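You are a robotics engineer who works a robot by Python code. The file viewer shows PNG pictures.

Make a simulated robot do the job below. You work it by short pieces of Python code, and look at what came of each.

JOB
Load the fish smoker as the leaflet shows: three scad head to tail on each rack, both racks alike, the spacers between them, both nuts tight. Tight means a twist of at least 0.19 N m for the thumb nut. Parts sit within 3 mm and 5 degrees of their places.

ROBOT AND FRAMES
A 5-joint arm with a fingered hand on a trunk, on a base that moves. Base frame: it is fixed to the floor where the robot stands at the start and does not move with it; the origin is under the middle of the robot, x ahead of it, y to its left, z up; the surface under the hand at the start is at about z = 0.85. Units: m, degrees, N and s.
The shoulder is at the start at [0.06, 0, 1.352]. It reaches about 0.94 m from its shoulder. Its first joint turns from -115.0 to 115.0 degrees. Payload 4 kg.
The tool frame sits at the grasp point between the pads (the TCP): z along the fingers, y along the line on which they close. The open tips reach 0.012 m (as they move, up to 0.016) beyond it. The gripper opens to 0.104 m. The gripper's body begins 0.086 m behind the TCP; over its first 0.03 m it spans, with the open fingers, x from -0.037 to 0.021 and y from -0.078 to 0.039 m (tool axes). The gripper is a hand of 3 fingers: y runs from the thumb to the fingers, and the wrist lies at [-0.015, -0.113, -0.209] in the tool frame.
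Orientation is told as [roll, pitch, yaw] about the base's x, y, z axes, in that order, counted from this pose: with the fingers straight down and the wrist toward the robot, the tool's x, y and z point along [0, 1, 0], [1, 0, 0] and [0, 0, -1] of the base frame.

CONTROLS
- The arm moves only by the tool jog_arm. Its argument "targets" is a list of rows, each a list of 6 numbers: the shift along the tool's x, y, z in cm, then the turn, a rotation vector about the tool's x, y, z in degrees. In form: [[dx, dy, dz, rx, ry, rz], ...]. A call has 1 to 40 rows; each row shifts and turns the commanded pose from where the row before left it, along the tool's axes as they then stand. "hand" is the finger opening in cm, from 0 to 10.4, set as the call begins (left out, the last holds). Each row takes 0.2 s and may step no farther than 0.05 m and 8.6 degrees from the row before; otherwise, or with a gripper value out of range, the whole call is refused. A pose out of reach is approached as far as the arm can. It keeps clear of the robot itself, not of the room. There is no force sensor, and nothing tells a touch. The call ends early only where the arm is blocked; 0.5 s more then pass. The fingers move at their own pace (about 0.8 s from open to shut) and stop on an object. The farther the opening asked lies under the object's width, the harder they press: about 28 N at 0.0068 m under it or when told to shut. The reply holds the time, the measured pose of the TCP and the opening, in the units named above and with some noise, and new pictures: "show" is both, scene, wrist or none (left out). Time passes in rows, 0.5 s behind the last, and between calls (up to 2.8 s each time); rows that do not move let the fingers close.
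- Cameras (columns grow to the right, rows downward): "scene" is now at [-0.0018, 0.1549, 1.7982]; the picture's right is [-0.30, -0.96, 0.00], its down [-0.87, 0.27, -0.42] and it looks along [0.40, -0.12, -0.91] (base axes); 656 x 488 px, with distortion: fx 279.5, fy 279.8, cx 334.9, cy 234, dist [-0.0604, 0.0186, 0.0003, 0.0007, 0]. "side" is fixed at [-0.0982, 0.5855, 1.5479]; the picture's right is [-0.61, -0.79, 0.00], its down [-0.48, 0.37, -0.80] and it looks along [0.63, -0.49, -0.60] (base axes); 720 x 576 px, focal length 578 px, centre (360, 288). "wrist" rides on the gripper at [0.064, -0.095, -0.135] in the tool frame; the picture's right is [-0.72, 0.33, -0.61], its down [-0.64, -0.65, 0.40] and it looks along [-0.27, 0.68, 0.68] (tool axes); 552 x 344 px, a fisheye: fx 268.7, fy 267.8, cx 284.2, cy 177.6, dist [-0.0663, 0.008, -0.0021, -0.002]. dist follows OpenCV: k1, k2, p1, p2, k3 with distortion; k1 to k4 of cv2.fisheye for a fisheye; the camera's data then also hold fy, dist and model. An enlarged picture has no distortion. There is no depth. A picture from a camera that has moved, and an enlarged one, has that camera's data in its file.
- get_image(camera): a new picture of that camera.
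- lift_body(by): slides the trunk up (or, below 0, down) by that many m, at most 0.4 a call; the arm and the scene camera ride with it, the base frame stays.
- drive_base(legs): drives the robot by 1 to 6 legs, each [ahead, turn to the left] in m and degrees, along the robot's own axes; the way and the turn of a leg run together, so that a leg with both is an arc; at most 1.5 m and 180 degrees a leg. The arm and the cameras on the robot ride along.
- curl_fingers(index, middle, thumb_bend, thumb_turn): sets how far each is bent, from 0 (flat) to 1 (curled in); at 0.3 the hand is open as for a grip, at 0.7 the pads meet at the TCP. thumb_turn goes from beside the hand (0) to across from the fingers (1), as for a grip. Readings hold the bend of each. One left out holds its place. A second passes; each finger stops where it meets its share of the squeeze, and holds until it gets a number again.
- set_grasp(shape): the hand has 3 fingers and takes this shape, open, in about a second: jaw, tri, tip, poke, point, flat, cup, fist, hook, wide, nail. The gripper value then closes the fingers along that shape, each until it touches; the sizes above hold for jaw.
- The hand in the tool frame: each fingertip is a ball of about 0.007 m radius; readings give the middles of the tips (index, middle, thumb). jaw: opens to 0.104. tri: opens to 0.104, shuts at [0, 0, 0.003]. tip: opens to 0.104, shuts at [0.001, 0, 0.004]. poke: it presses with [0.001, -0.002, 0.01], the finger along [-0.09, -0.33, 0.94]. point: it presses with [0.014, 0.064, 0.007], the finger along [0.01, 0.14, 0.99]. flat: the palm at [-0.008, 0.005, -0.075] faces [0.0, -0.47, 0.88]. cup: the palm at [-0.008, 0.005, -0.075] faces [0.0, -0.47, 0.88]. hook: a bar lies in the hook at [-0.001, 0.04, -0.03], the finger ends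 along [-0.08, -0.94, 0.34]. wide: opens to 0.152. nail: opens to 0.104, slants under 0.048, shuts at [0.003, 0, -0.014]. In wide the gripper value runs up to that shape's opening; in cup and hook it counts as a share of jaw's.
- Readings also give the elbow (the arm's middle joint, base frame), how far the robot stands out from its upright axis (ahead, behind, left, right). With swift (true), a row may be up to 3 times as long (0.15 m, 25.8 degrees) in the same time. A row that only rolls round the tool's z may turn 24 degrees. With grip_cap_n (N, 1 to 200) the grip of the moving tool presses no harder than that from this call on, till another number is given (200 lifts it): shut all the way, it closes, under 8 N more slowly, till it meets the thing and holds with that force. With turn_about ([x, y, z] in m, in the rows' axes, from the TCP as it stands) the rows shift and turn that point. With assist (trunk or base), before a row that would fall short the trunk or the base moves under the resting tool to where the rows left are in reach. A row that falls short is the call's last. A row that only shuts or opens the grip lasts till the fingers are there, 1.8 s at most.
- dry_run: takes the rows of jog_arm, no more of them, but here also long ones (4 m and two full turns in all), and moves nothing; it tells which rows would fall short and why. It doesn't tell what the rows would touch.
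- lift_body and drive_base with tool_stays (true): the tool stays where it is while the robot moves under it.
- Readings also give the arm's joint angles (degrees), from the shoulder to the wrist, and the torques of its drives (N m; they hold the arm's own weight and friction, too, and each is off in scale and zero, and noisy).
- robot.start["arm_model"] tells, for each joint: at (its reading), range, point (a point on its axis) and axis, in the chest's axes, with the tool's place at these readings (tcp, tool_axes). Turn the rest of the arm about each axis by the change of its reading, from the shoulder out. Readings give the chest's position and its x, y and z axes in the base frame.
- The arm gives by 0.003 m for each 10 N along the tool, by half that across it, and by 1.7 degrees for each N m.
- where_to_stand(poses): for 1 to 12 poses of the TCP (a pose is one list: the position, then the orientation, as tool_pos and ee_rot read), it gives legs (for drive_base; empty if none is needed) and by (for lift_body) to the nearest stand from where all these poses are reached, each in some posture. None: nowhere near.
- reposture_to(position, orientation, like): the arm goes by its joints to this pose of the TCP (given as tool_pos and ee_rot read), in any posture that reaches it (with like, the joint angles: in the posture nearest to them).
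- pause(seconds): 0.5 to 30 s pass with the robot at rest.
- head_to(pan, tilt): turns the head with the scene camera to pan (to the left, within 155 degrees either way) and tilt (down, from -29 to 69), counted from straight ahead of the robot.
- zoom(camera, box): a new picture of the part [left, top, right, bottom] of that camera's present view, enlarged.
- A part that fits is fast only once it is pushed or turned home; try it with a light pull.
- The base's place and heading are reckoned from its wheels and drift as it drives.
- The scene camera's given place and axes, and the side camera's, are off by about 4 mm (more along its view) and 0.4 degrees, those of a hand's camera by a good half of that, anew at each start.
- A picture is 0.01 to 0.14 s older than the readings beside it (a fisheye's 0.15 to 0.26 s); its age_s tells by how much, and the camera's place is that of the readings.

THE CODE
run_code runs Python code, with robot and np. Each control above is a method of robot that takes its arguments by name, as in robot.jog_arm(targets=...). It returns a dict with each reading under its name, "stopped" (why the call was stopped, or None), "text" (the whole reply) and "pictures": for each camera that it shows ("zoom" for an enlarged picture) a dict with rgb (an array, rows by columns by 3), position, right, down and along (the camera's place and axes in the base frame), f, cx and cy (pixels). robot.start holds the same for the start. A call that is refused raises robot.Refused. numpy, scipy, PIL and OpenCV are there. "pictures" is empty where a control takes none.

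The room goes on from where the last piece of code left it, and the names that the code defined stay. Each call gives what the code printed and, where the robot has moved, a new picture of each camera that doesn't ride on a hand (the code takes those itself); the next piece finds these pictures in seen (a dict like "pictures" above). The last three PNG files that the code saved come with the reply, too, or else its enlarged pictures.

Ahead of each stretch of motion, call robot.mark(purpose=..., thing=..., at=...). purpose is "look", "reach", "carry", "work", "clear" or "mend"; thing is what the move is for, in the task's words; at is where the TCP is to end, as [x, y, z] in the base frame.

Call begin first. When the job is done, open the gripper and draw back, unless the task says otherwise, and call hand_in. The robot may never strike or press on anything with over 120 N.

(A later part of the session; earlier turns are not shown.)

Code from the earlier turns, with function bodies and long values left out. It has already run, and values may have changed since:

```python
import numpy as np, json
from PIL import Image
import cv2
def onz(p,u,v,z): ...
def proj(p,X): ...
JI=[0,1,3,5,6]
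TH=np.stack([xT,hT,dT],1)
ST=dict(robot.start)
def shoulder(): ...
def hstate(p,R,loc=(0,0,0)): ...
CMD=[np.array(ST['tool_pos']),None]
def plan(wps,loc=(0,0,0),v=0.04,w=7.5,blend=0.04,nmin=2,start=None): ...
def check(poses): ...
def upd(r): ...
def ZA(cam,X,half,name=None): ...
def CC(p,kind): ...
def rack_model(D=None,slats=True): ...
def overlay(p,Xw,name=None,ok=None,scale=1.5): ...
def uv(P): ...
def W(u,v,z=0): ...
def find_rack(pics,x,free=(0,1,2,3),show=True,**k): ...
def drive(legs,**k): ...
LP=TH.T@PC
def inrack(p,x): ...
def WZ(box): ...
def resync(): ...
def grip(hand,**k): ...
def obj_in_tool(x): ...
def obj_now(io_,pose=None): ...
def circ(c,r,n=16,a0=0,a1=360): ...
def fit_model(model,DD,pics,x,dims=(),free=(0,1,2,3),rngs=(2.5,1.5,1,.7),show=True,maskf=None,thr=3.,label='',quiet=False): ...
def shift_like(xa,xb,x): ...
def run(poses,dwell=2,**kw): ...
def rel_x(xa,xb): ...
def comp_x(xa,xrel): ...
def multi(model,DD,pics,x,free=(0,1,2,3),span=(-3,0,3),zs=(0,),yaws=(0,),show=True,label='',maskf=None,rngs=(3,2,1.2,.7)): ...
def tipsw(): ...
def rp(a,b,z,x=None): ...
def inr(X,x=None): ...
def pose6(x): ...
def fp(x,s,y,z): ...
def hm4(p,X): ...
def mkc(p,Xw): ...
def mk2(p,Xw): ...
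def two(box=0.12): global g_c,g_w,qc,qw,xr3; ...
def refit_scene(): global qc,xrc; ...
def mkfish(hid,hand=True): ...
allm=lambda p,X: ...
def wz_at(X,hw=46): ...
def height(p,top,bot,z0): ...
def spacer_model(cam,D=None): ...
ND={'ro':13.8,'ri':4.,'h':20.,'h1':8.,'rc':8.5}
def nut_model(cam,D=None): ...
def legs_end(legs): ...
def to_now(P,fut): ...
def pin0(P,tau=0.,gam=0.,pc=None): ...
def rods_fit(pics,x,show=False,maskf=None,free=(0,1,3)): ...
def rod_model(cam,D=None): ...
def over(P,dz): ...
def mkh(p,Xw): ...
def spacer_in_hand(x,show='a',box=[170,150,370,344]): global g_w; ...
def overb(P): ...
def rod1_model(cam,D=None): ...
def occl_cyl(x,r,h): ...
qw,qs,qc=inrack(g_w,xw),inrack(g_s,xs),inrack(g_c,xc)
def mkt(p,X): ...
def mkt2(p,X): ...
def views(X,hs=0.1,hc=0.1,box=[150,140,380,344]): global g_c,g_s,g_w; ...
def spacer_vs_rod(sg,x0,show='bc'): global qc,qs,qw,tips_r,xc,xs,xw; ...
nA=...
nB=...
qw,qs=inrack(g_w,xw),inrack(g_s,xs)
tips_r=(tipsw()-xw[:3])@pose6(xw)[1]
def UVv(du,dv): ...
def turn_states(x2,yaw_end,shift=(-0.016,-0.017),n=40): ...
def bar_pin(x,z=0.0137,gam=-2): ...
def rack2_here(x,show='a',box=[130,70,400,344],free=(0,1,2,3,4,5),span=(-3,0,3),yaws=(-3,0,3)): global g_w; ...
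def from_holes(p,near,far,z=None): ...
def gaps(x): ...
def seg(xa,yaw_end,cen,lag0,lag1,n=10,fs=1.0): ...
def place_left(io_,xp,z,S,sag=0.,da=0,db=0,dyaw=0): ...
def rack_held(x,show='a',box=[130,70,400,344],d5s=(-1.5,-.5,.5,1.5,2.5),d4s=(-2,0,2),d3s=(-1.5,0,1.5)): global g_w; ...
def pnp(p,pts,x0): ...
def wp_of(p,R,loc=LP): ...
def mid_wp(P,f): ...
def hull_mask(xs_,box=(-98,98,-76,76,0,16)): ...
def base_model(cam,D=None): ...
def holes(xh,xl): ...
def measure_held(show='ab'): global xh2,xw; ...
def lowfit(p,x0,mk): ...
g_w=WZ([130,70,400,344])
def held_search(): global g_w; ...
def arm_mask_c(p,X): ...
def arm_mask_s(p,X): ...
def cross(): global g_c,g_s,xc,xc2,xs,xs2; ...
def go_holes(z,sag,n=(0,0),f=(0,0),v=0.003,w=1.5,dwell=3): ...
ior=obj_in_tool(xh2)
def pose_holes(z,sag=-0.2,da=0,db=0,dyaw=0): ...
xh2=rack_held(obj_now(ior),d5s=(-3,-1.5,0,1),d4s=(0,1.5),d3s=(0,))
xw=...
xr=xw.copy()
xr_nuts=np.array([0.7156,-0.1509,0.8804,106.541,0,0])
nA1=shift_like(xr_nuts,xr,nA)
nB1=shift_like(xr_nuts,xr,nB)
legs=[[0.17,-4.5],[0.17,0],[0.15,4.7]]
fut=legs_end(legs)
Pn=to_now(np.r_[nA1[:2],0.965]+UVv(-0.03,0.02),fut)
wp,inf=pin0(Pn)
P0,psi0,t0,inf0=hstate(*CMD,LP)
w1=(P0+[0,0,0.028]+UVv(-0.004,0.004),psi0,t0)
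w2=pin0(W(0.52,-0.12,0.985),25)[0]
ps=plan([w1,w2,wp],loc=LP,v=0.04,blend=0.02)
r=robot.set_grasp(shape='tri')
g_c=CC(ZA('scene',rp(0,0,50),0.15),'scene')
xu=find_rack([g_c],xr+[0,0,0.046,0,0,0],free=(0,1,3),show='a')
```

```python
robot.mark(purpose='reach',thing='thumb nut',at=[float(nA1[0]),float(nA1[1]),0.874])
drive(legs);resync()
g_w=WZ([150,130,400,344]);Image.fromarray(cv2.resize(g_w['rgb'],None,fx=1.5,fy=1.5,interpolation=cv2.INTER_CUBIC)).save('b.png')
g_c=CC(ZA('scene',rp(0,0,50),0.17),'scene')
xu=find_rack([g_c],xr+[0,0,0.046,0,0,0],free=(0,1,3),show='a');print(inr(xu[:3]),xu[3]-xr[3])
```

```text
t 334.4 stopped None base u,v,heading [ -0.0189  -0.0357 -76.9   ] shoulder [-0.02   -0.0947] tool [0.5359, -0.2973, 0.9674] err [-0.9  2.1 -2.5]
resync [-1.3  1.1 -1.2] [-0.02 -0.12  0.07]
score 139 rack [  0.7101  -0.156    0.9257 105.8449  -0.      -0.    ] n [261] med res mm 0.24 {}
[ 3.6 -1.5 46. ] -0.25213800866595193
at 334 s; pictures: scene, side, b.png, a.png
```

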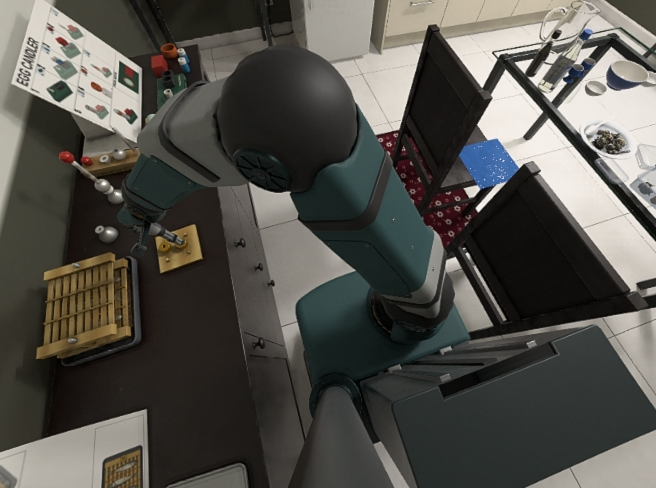

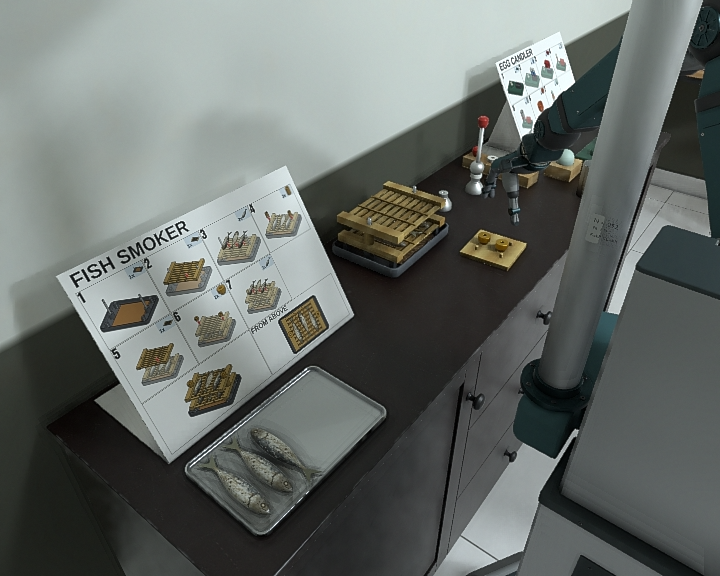

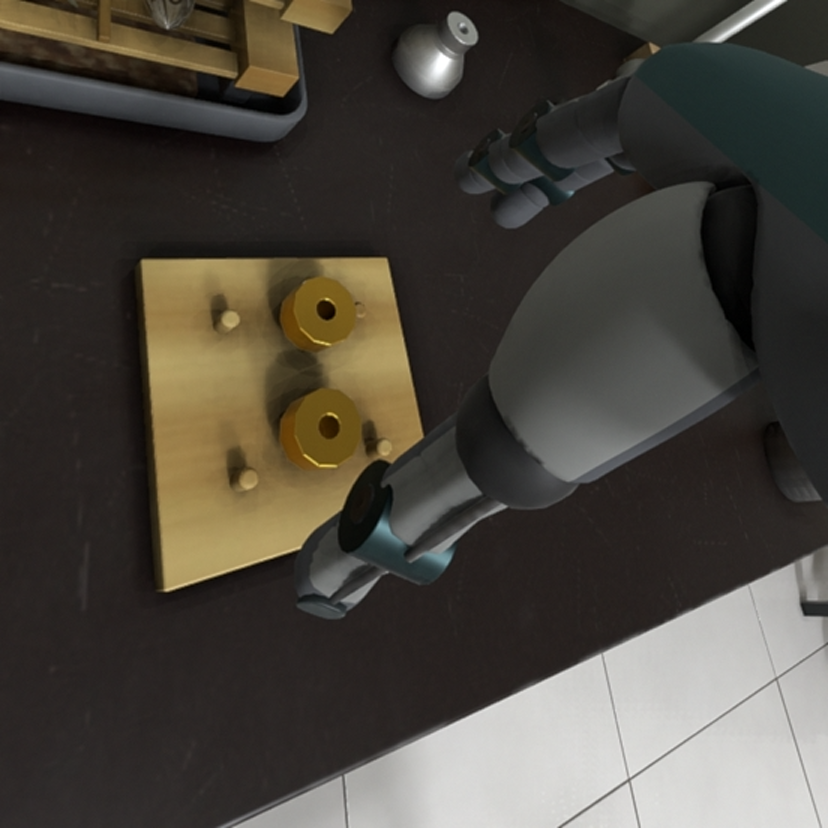

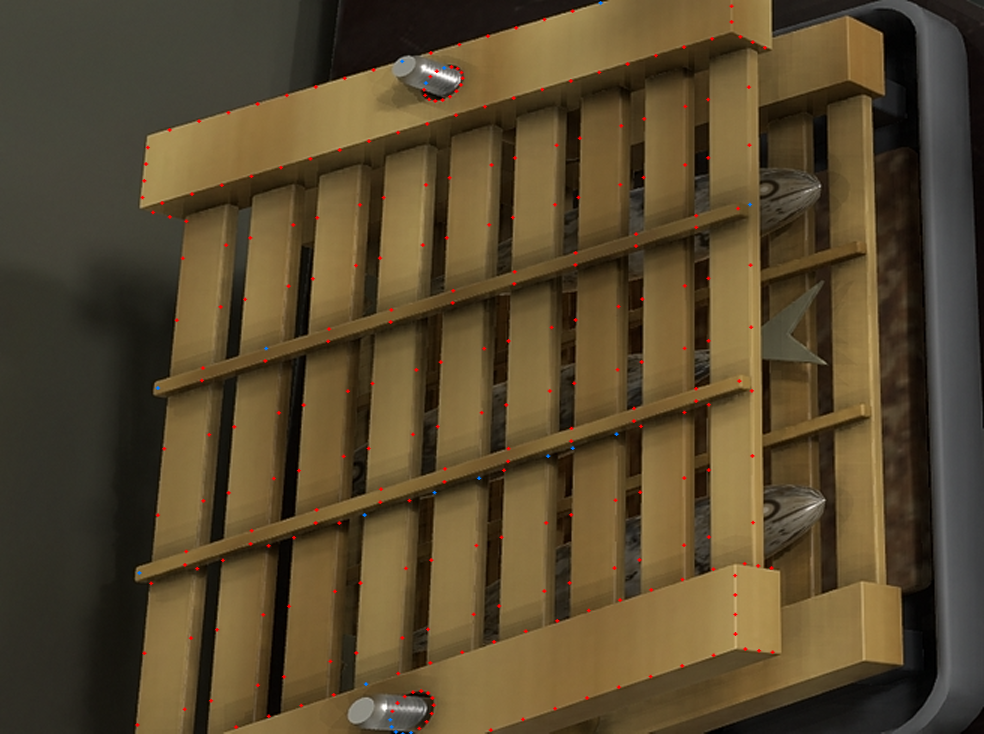

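```python
zb=0.8595
nA=fit_model(nut_model,ND,[g_w],np.r_[onz(g_w,326/1.5,309/1.5,zb+0.0202)[:2],zb,0,0,0],free=(0,1),show=False,label='nutA')[0]
nB=fit_model(nut_model,ND,[g_w],np.r_[onz(g_w,329/1.5,427/1.5,zb+0.0202)[:2],zb,0,0,0],free=(0,1),show=False,label='nutB')[0]
PN=np.array([0,0.001,0.0032]);LN=TH.T@PN
def overn(P,dz,tau=0,gam=0): return pin0(np.array(P[:3])+[0,0,dz],tau,gam,pc=PN)[0]
ps=plan([overn(nA,0.05),overn(nA,0.036)],loc=LN,v=0.025,blend=0.01);check(ps)
run(ps,dwell=2,hand=3.6)
g_w=WZ([170,150,370,344])
nA=multi(nut_model,ND,[g_w],nA,free=(0,1,2),span=(-2,0,2),show='a',label='nutA',maskf=mkh)
print(np.round(1000*(nA[:3]-CMD[0])@CMD[1],1),np.round(1000*(nB[:3]-CMD[0])@CMD[1],1),ST['fingertips'])
```

```text
nutA [ 0.5709 -0.3092  0.8595  0.      0.      0.    ] n [82] med 0.15 score 52 {}
nutB [ 0.5277 -0.3166  0.8595  0.      0.      0.    ] n [81] med 0.13 score 52 {}
n 6 reach 0.463..0.491 roll [-0.  0.] az [-22. -22.]
t 336.5 stopped None pos [ 0.5697 -0.3085  0.8989] err mm [-0.3  0.4  0.2] deg [-0.06  0.13  0.09] q [-54.7  36.8 103.    3.3   0. ] chest [-0.0095, -0.0379, 1.1065]
nutA 596 [ 0.572  -0.309   0.8593  0.      0.      0.    ] n [62] med 0.14 score 46 {}
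[ 0.6  1.8 39.4] [-23.1 -36.4  39.2] [[0.0098, 0.0244, 0.004], [-0.009, 0.025, 0.0038], [-0.0001, -0.0238, 0.0032]]
at 336 s; pictures: scene, side, a.png
```

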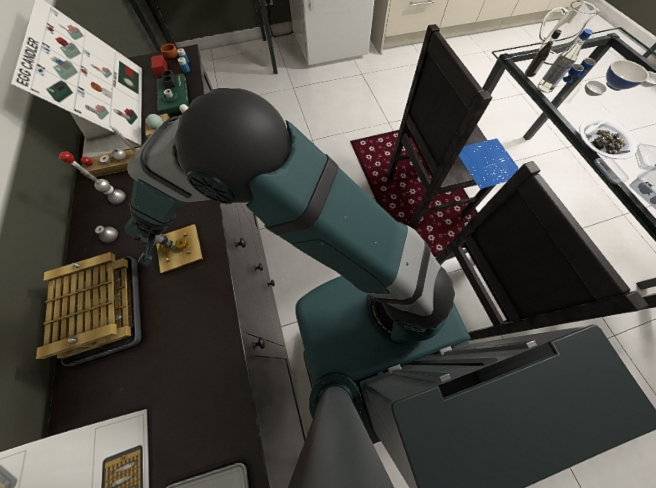

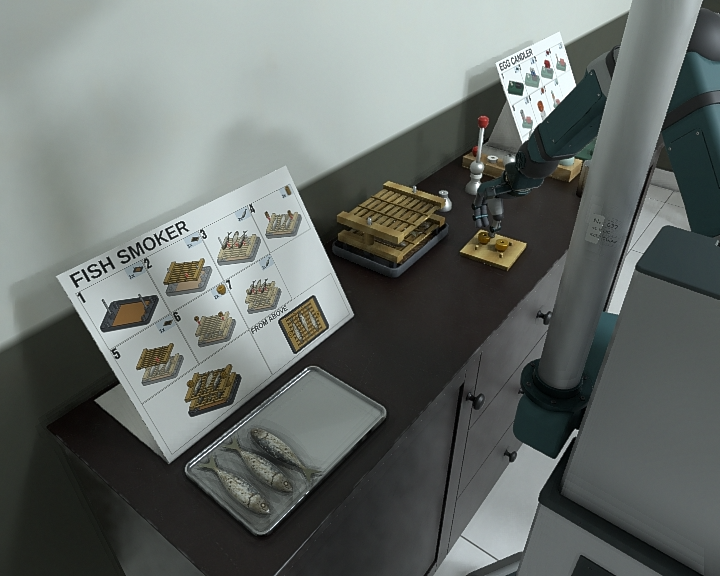

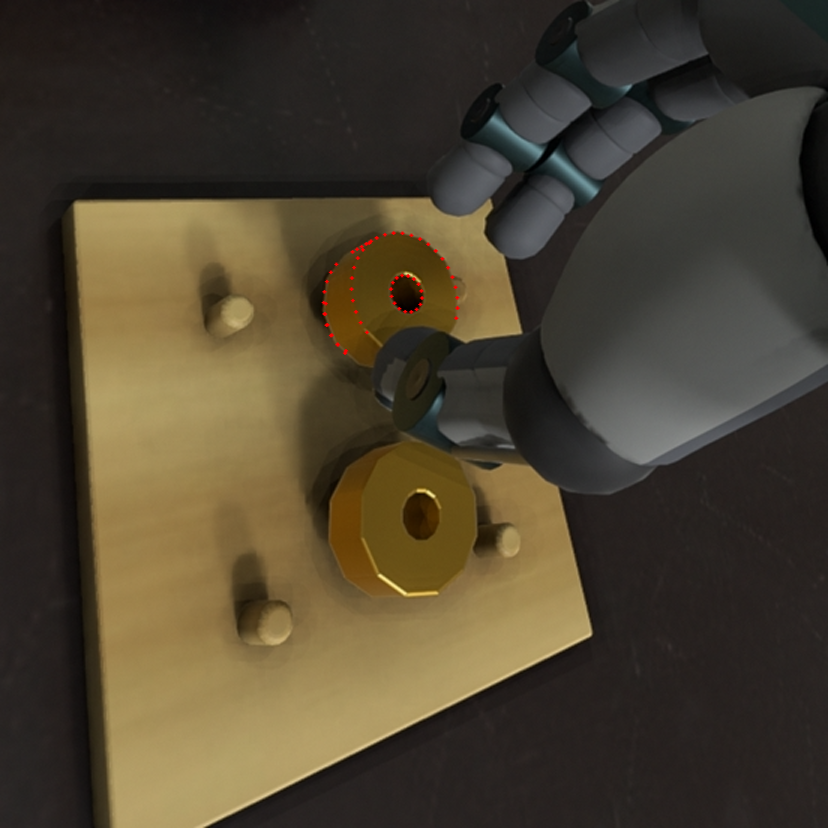

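```python
run(plan([overn(nA,0.0148)],loc=LN,v=0.01),dwell=0)
grip(0,grip_cap_n=10)
def nut_in_hand(x,show='a',box=[170,150,370,344],pics=None):
    global g_w
    g_w=WZ(box)
    o=multi(nut_model,ND,[g_w],x,free=(0,1,2,4,5),span=(-2,0,2),show=show,label='nut',maskf=mkh,rngs=(2,1.2,.7))
    print('bottom in tool',np.round(1000*(o[:3]-CMD[0])@CMD[1],1),'top',np.round(1000*(fp(o,0,0,20.2)-CMD[0])@CMD[1],1));return o
ion=obj_in_tool(nA)
robot.mark(purpose='carry',thing='thumb nut',at=list(map(float,fp(xu,87,0,44))))
run(plan([overn(nA,0.045)],loc=LN,v=0.012),dwell=2)
o=nut_in_hand(obj_now(ion));print(ST['fingertips'])
g_s=CC(ZA('side',CMD[0]+[0.017,0.02,0],0.05),'side');Image.fromarray(cv2.resize(g_s['rgb'],None,fx=1.3,fy=1.3,interpolation=cv2.INTER_CUBIC)).save('b.png')
```

```text
t 337.8 stopped None pos [ 0.5705 -0.3085  0.8769] err mm [-0.5  0.1 -0.4] deg [-0.06  0.13  0.07] q [-54.8  39.4 102.7   1.1   0. ] chest [-0.0096, -0.0379, 1.1065]
t 339.0 width 0.0235 tips [[8.8, 18.0, 4.5], [-8.4, 17.1, 4.8], [0.3, -17.7, 2.0]] pos [0.571, -0.3083, 0.8768] [  0.95 -18.26  -6.61  -0.61  -0.1 ]
t 340.5 stopped None pos [ 0.571  -0.3089  0.908 ] err mm [-0.  -0.3  0.5] deg [-0.06  0.13  0.07] q [-54.7  35.9 102.6   4.6   0. ] chest [-0.0094, -0.038, 1.1065]
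nut 530 [ 0.5726 -0.3104  0.8894 -0.      0.1998  0.4405] n [49] med 0.10 score 40 {}
bottom in tool [-1.1  2.1 18.2] top [-1.1  2.3 -2. ]
[[0.0083, 0.0167, 0.0039], [-0.0096, 0.0173, 0.0036], [0.0004, -0.0172, 0.0027]]
at 341 s; pictures: scene, side, a.png, b.png
```

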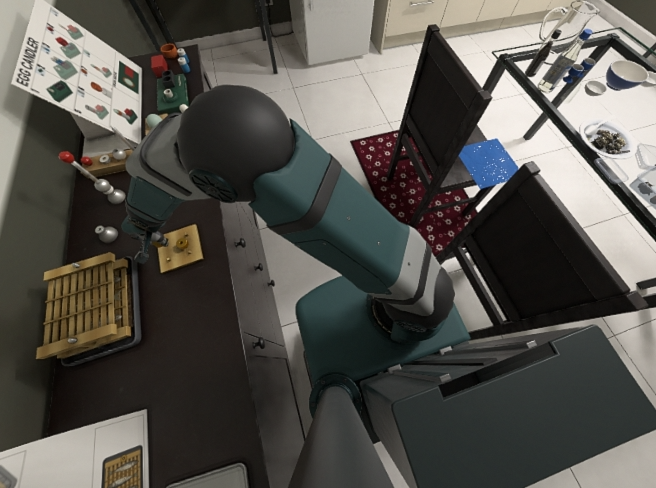

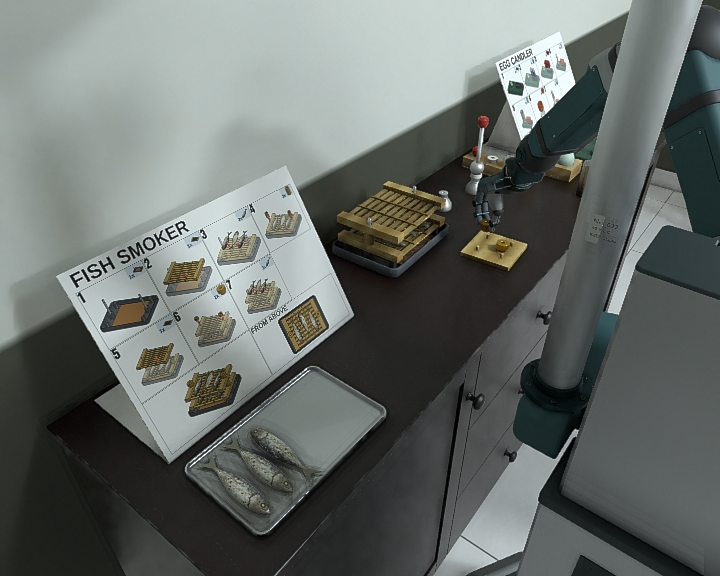

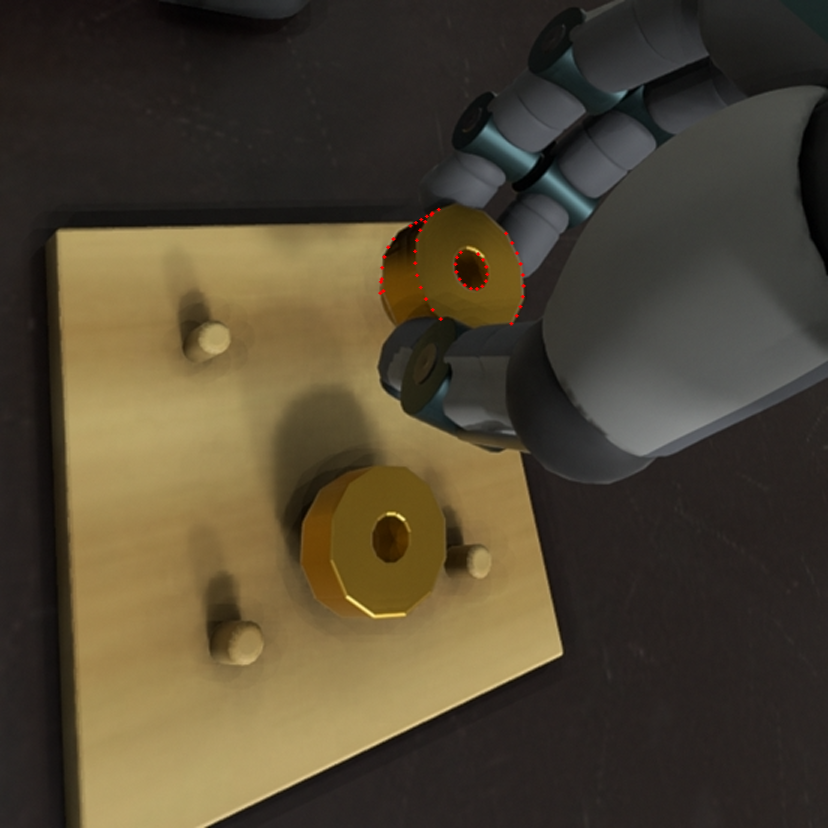

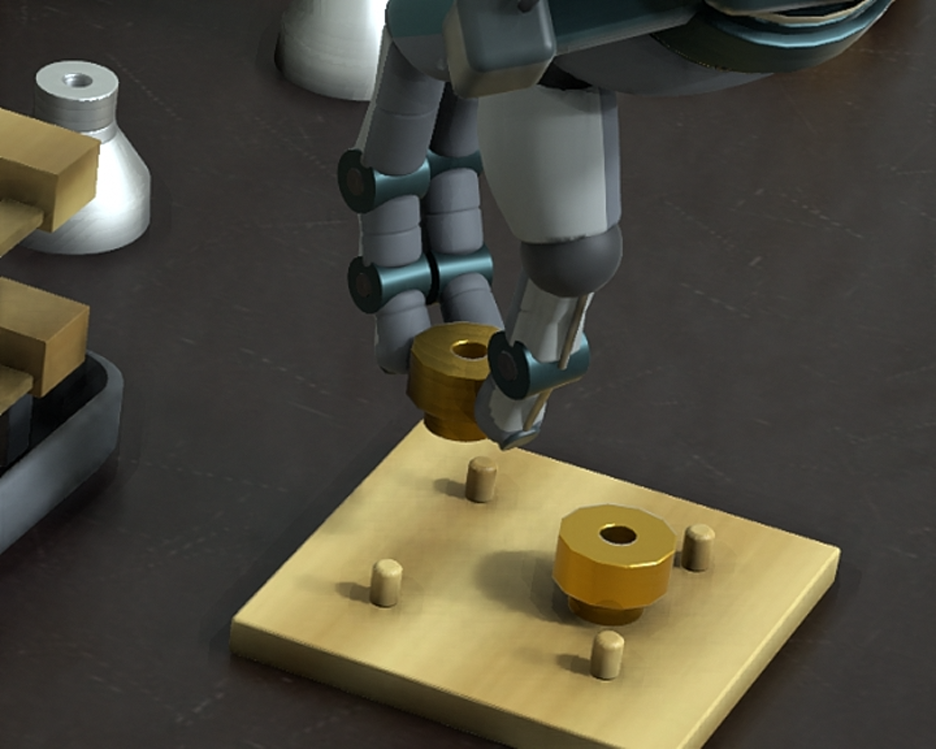

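```python
ion=obj_in_tool(o);PB=ion[0].copy();LB=TH.T@PB
Pb=CMD[0]+CMD[1]@PB
xu[:3]+=pose6(xu)[1]@np.array([-0.002,0.001,0])   # scene-camera bias seen before
top=fp(xu,86.5,0,29.8)
ps=plan([overb(Pb+[0,0,0.075]+UVv(0.01,0.02)),overb(top+UVv(-0.03,-0.03)+[0,0,0.016]),overb(top+[0,0,0.006])],loc=LB,v=0.03,blend=0.03);check(ps)
print([inr(p[0]+p[1]@PB,xu).round().tolist() for p in ps])
run(ps,dwell=3)
RM=lambda cam,D:rack_model()
def nut_views(sg,x0,show='abc',span=(-2,0,2),rodfit=True,nutfree=(0,1,2,4,5)):
    global g_w,g_s,g_c,xuw,xus,xuc,qw,qs,qc,tips_r,RODS
    X=fp(xu,sg*75,0,20)
    g_w=WZ([150,140,380,344]);g_s=CC(ZA('side',X+[0.017,0.02,0],0.09),'side');g_c=CC(ZA('scene',X,0.1),'scene')
    mo=occl_cyl(x0,16,22)
    xuw=multi(RM,{},[g_w],xu,free=(0,1,2,3),span=span,maskf=lambda p,X:mkh(p,X)&mo(p,X),show=False,rngs=(2.5,1.5,1,.7),label='w')
    xus=multi(RM,{},[g_s],xus,free=(0,1,3),span=(-1,0,1),show=False,rngs=(2,1.2,.7),label='s')
    xuc=multi(RM,{},[g_c],xuc,free=(0,1,3),span=span,show=False,rngs=(2,1.2,.7),label='c')
    qw,qs,qc=inrack(g_w,xuw),inrack(g_s,xus),inrack(g_c,xuc);tips_r=(tipsw()-xuw[:3])@pose6(xuw)[1]
    global xw;xw=xuw
    oo=multi(nut_model,ND,[qw,qs],rel_x(xuw,x0),free=nutfree,span=(-1.5,0,1.5),show=show[:2] if show else False,maskf=mkt,rngs=(2,1.2,.7),label='nut w+s')
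    if show and len(show)>2:
        t,R=pose6(oo);overlay(qc,nut_model(R.T@(qc['position']-t))[0]@R.T+t,'c.png')
    print('nut bottom',np.round(1000*oo[:3],1),'top',np.round(1000*fp(oo,0,0,20.2),1));return oo
xus=np.array([0.7274,-0.1370,0.8805+0.046,106.7,0,0]);xuc=xu.copy()
oo=nut_views(1,obj_now(ion))
```

```text
n 13 reach 0.492..0.572 roll [-0.  0.] az [-22.   1.]
[[-106.0, 172.0, -26.0], [-100.0, 169.0, -4.0], [-92.0, 164.0, 22.0], [-76.0, 151.0, 38.0], [-55.0, 132.0, 40.0], [-34.0, 114.0, 41.0], [-14.0, 95.0, 42.0], [7.0, 76.0, 43.0], [27.0, 58.0, 44.0], [48.0, 39.0, 45.0], [68.0, 20.0, 42.0], [80.0, 6.0, 38.0], [86.0, -0.0, 36.0]]
t 344.0 stopped None pos [ 0.6856 -0.0723  0.9791] err mm [ 1.6  1.7 -0.6] deg [-0.    0.1   0.19] q [-77.4  39.5  82.3  21.1   0. ] chest [-0.0094, -0.0379, 1.1065]
w 1708 [  0.7093  -0.1598   0.9262 105.8491  -0.      -0.    ] n [159] med 0.12 score 105 {}
s 2002 [  0.727   -0.1362   0.9265 106.7156   0.       0.    ] n [236] med 0.15 score 149 {}
c 860 [  0.7098  -0.1557   0.9257 105.8238  -0.      -0.    ] n [96] med 0.14 score 65 {}
nut w+s 980 [  0.0889   0.0004   0.0357 -83.268    2.0494   1.5525] n [46, 57] med 0.14 score 69 {}
nut bottom [88.9  0.4 35.7] top [88.2 -0.2 55.8]
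at 344 s; pictures: scene, side, a.png, b.png, c.png
```

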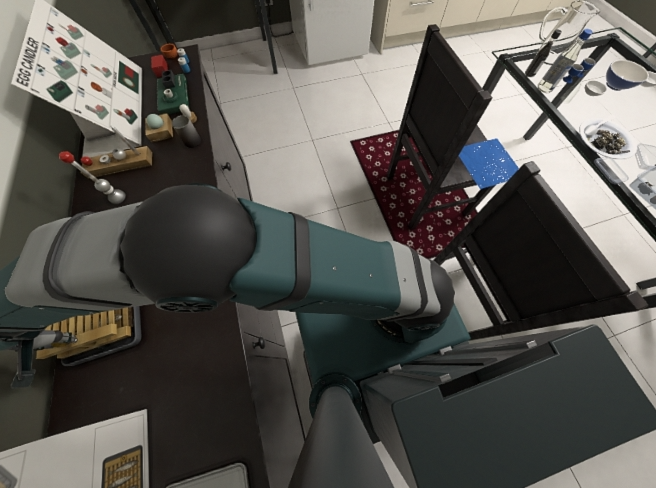

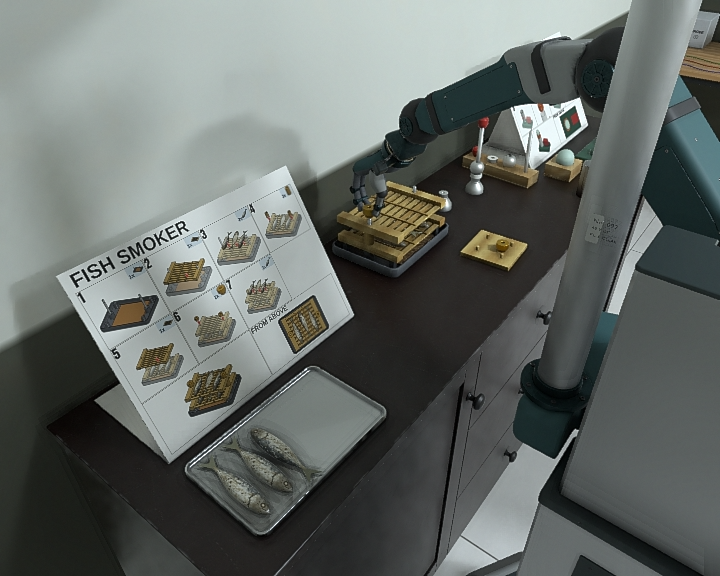

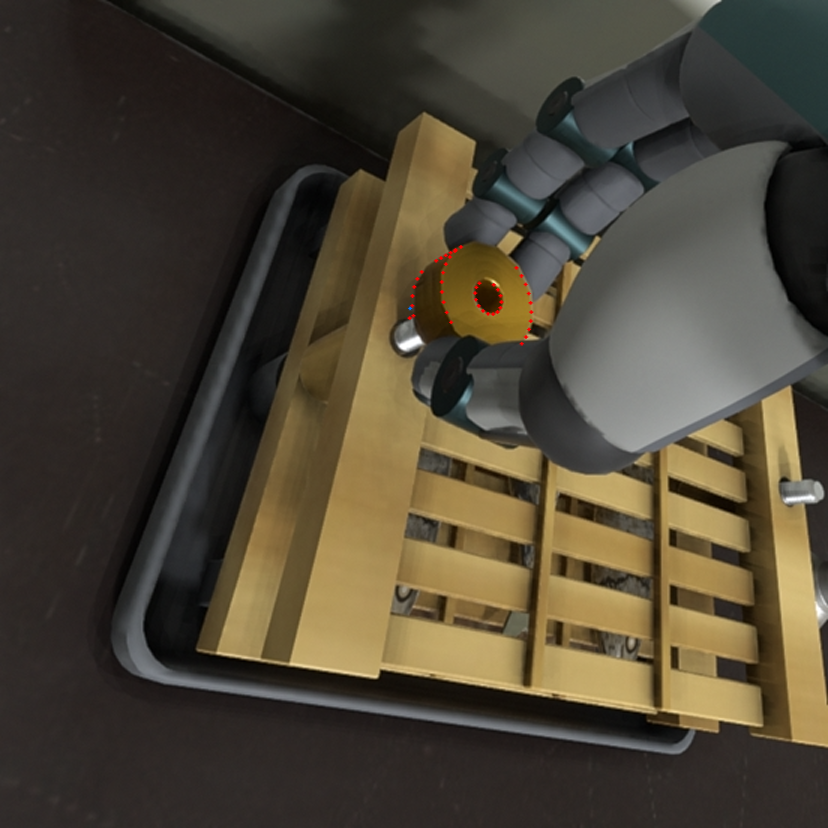

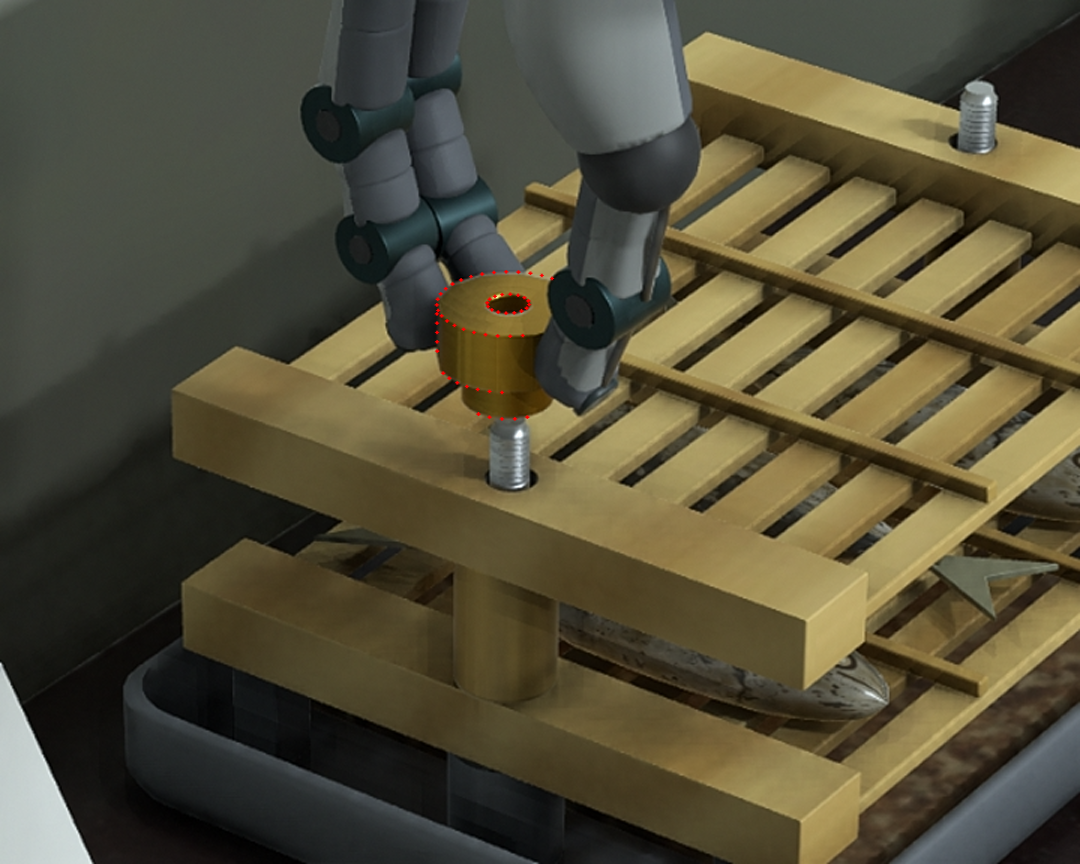

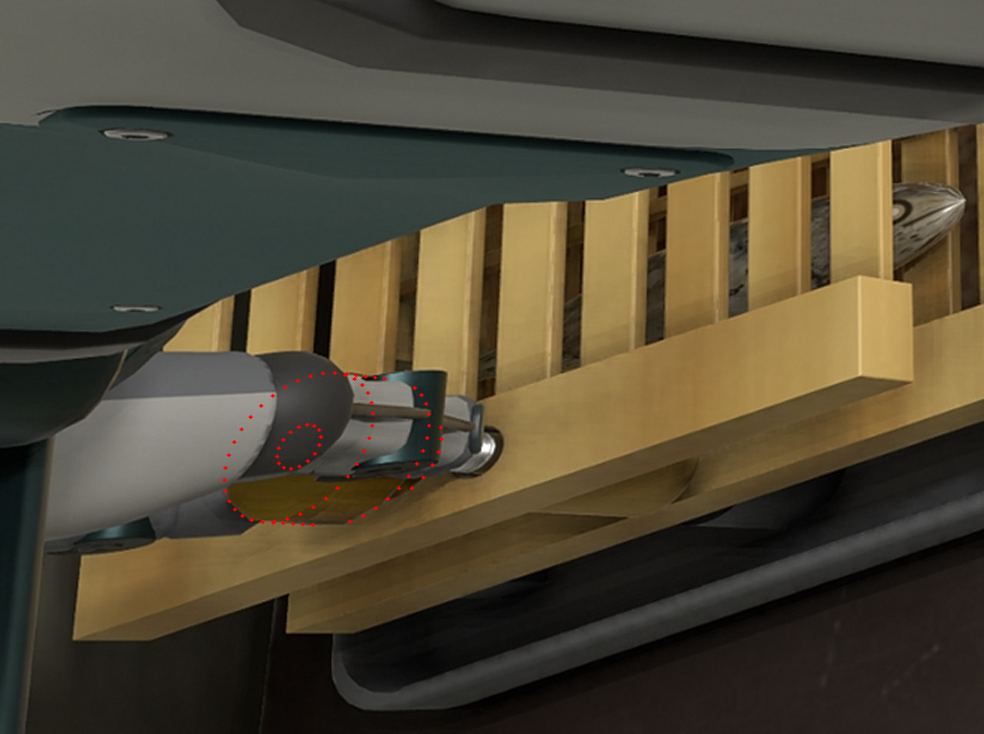

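```python
RODS={}
RODS[1]=fit_model(rod1_model,{'z0':-11,'top':0},[qw,qs,qc],np.array([0.0868,-0.0003,0.0298,0,0,0]),free=(0,1),show=False,label='left rod',maskf=lambda p,X:mkt(p,X)&occl_cyl(oo,14.5,20)(p,X) if p is not qs else np.ones(len(X),bool),rngs=(1.2,.7))[0]
print(fit_model(rod1_model,{'z0':-11,'top':0},[qs],RODS[1],free=(1,),show=False,label='side only',rngs=(1.2,.7))[0])
RODS[-1]=fit_model(rod1_model,{'z0':-11,'top':1},[qw,qs],np.array([-0.0872,-0.0003,0.0298,0,0,0]),free=(0,1,2),show='ab',label='right rod',rngs=(1.5,1,.7))[0]
print(np.round(1000*(oo[:3]-RODS[1][:3]),1))
```

```text
left rod [ 0.0596 -0.0199  0.0298  0.      0.      0.    ] n [0, 17, 0] med 0.15 score 10 {}
side only [ 0.0596 -0.0186  0.0298  0.      0.      0.    ] n [22] med 0.27 score 12 {}
[ 0.0596 -0.0186  0.0298  0.      0.      0.    ]
right rod [-0.086   0.0008  0.0296  0.      0.      0.    ] n [56, 55] med 0.15 score 69 {}
[29.3 20.2  5.9]
at 344 s; pictures: a.png, b.png
```

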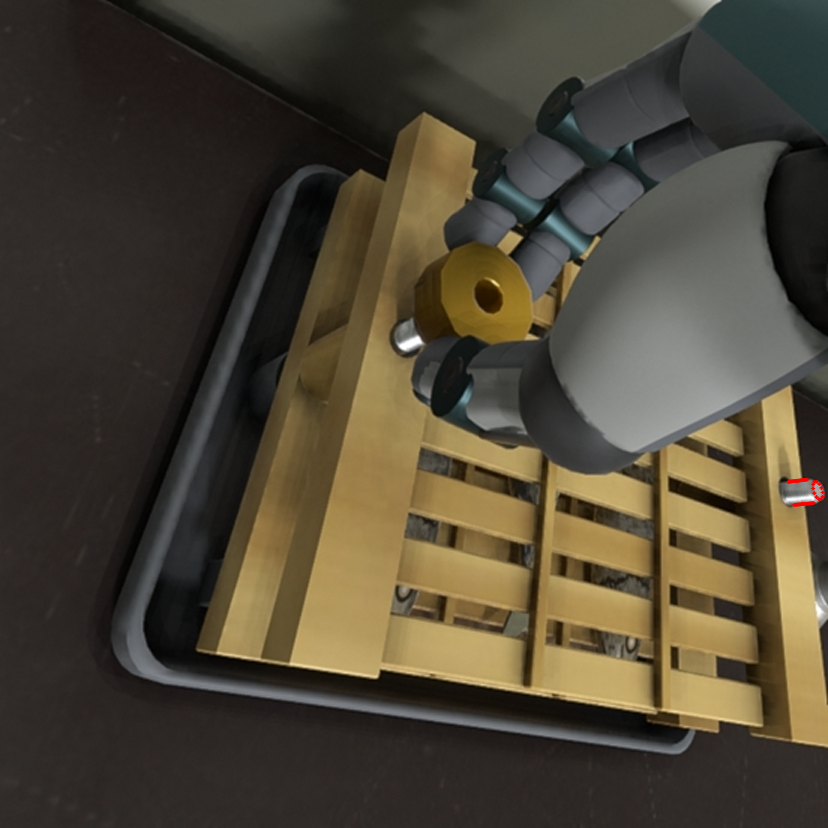

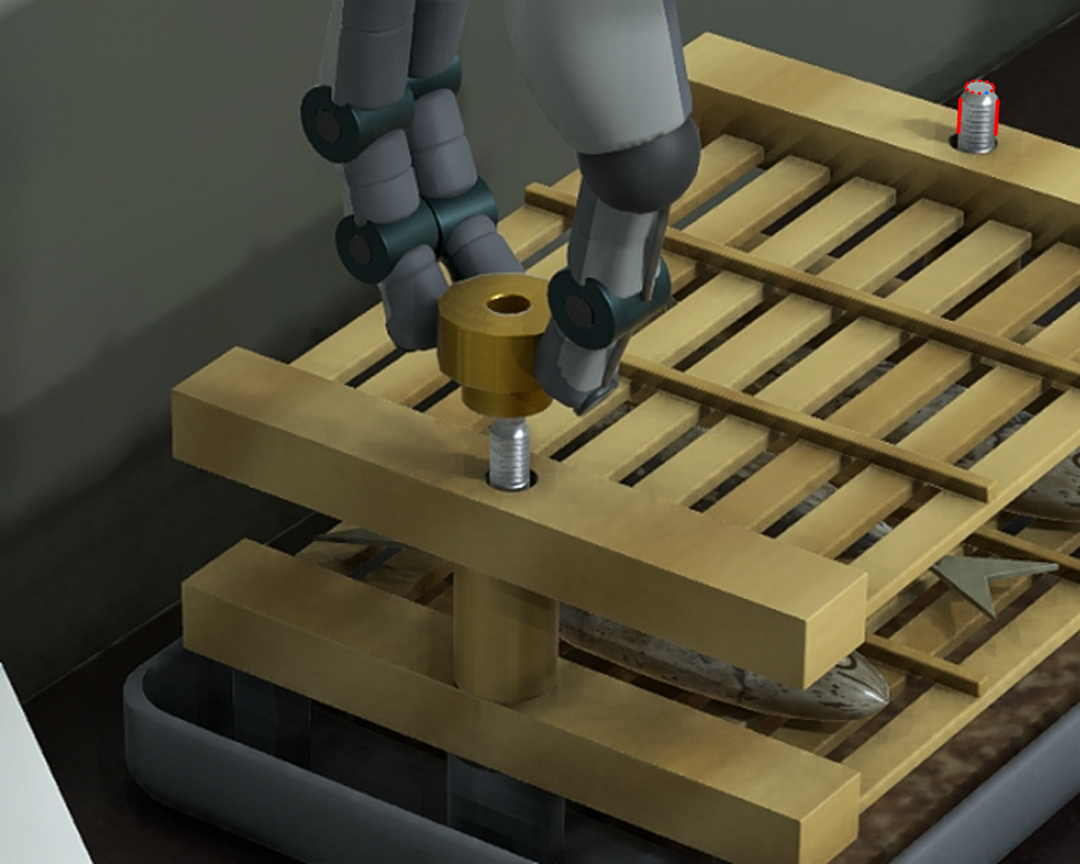

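```python
def cropov(p,X,half,pts,size=500):
    c=proj(p,X)[0];sc=p['f']/np.linalg.norm(X-p['position'])/1000;h=half*sc;k=size/(2*h)
    M=np.array([[k,0,-(c[0]-h)*k],[0,k,-(c[1]-h)*k]]);im=cv2.warpAffine(p['rgb'],M,(size,size),flags=cv2.INTER_CUBIC)
    im=np.clip((im/255.)**0.75*255,0,255).astype(np.uint8)
    for P,col in pts:
        for q in proj(p,P): cv2.circle(im,(int((q[0]-c[0]+h)*k*16),int((q[1]-c[1]+h)*k*16)),22,col,-1,cv2.LINE_AA,4)
    return im
def rodpts(p,rod,z0=-13):
    return rod1_model(p['position']-rod[:3],{'z0':z0,'top':0})[0][::2]+rod[:3]
rl=np.array([0.0865,-0.0007,0.0298,0,0,0])
hole=np.array(circ((87,0,16),5,24)[0])/1000
Image.fromarray(np.hstack([cropov(p,np.array([0.087,0,0.022]),14,[(rodpts(p,rl),(255,0,0)),(hole,(0,255,0))]) for p in(qw,qs,qc)])).save('a.png')
```

```text
at 344 s; pictures: a.png
```

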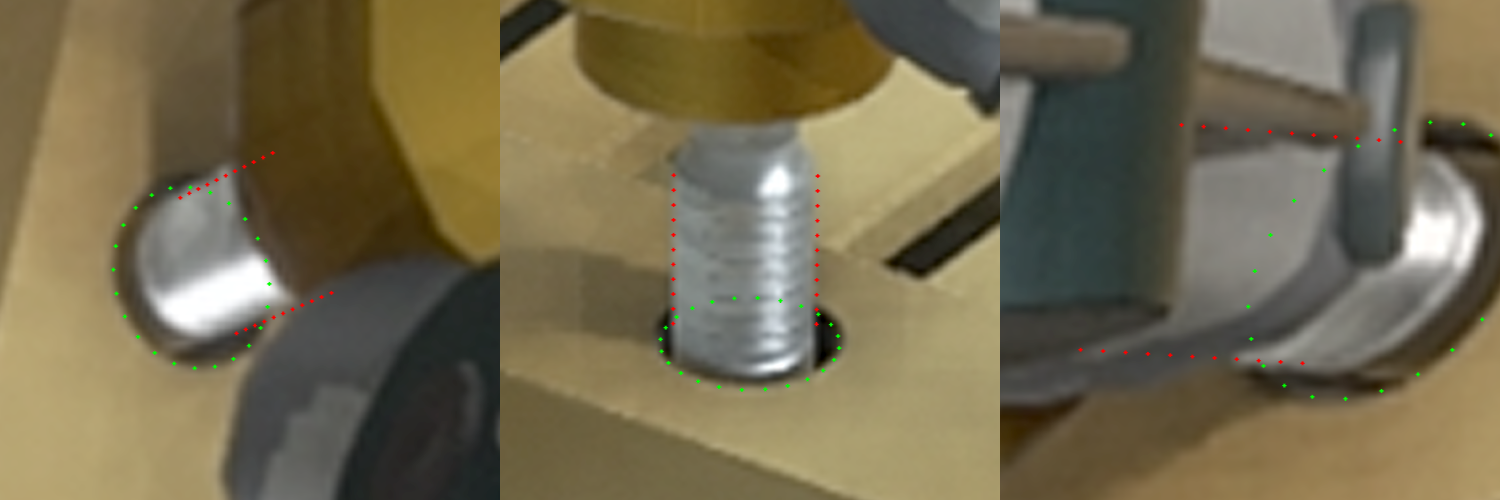

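```python
RODS[1]=np.array([0.0869,-0.0007,0.0298,0,0,0]);xu=xuw.copy();Ru=pose6(xu)[1]
Pb=CMD[0]+CMD[1]@PB;tg=(-1,-0.7)
Pt=Pb+Ru@np.array([-0.0015,-0.0008,-0.0038])
run(plan([pin0(Pt,*tg,pc=PB)[0]],loc=LB,v=0.003,w=3),dwell=2)
oo=nut_views(1,obj_now(ion),span=(-1,0,1));print(np.round(1000*(oo[:3]-RODS[1][:3]),1))
```

```text
t 345.0 stopped None pos [ 0.6863 -0.0744  0.9748] err mm [ 1.4  0.6 -1. ] deg [ 0.2  -0.09 -0.31] q [-77.4  39.8  82.6  19.9  -1.3] chest [-0.0095, -0.0379, 1.1065]
w 1658 [  0.7084  -0.1587   0.9271 106.2434  -0.      -0.    ] n [162] med 0.13 score 107 {}
s 1969 [  0.7268  -0.136    0.9265 106.7589   0.       0.    ] n [230] med 0.16 score 146 {}
c 834 [  0.7098  -0.1557   0.9257 105.8015  -0.      -0.    ] n [95] med 0.11 score 67 {}
nut w+s 1051 [  0.0877  -0.0004   0.0328 -82.3718   2.8468   1.0237] n [49, 57] med 0.11 score 75 {}
nut bottom [87.7 -0.4 32.8] top [86.8 -0.9 53. ]
[0.8 0.3 3. ]
at 345 s; pictures: scene, side, a.png, b.png, c.png
```

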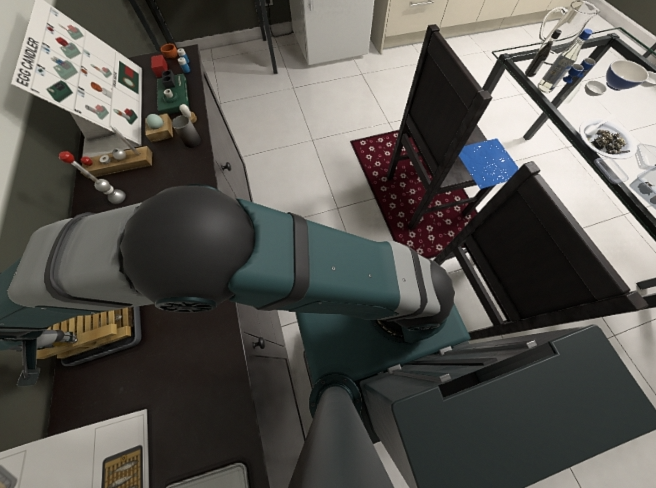

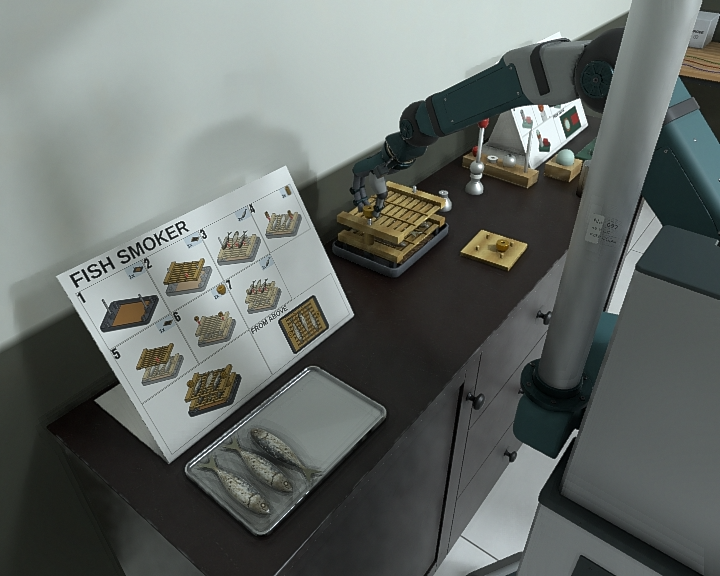

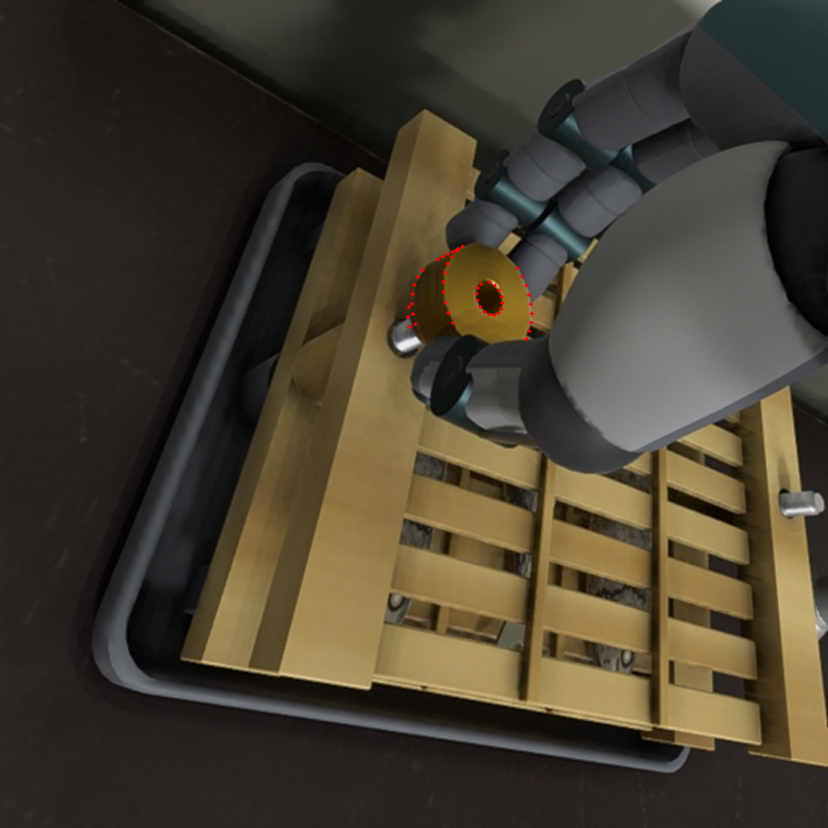

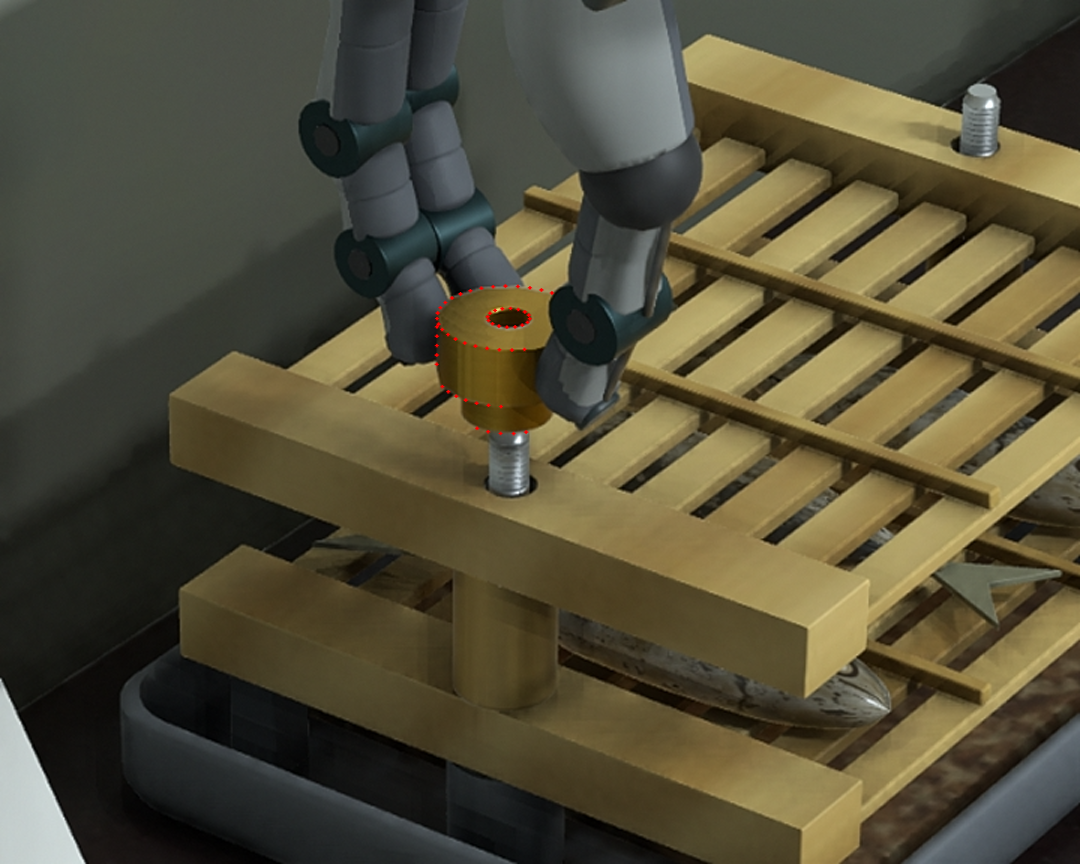

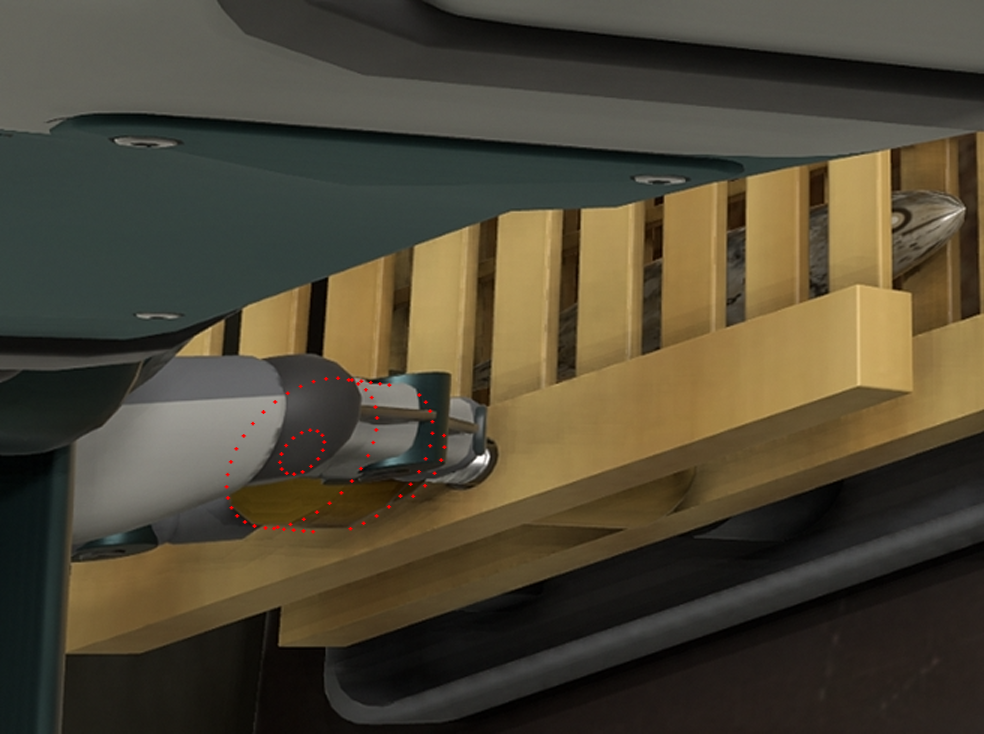

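```python
tg=(-2.5,-0.9);Pt=Pt+Ru@np.array([-0.0003,0,-0.006])
print(np.array(ST['joint torques'])[JI])
run(plan([pin0(Pt,*tg,pc=PB)[0]],loc=LB,v=0.002,w=3),dwell=2);print(np.array(ST['joint torques'])[JI],ST['fingertips'])
oo=nut_views(1,obj_now(ion),span=(-1,0,1),show='ab');print(np.round(1000*(oo[:3]-RODS[1][:3]),1),'in tool',np.round(1000*(comp_x(xuw,oo)[:3]-CMD[0])@CMD[1],1))
```

```text
[  0.68 -20.44  -8.66  -0.94  -0.04]
t 346.5 stopped None pos [ 0.6863 -0.0746  0.9691] err mm [ 1.5  0.3 -0.7] deg [ 0.09  0.11 -0.29] q [-77.5  40.4  82.7  19.1  -3.7] chest [-0.0095, -0.0378, 1.1065]
[  1.03 -20.08  -8.93  -0.97  -0.04] [[0.009, 0.0176, 0.0046], [-0.0083, 0.0168, 0.0047], [0.0004, -0.0172, 0.0027]]
w 1702 [  0.7085  -0.1584   0.9274 106.2457  -0.      -0.    ] n [165] med 0.17 score 102 {}
s 2004 [  0.7268  -0.1359   0.9265 106.7692   0.       0.    ] n [229] med 0.14 score 151 {}
c 686 [  0.7096  -0.1557   0.9257 105.8665  -0.      -0.    ] n [86] med 0.13 score 57 {}
nut w+s 1102 [  0.0876  -0.       0.0267 -80.3172   2.5761   1.2756] n [48, 58] med 0.10 score 77 {}
nut bottom [87.6 -0.  26.7] top [86.8 -0.6 46.8]
[ 0.7  0.7 -3.1] in tool [ 1.4 -1.1 15.6]
at 347 s; pictures: scene, side, a.png, b.png
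```

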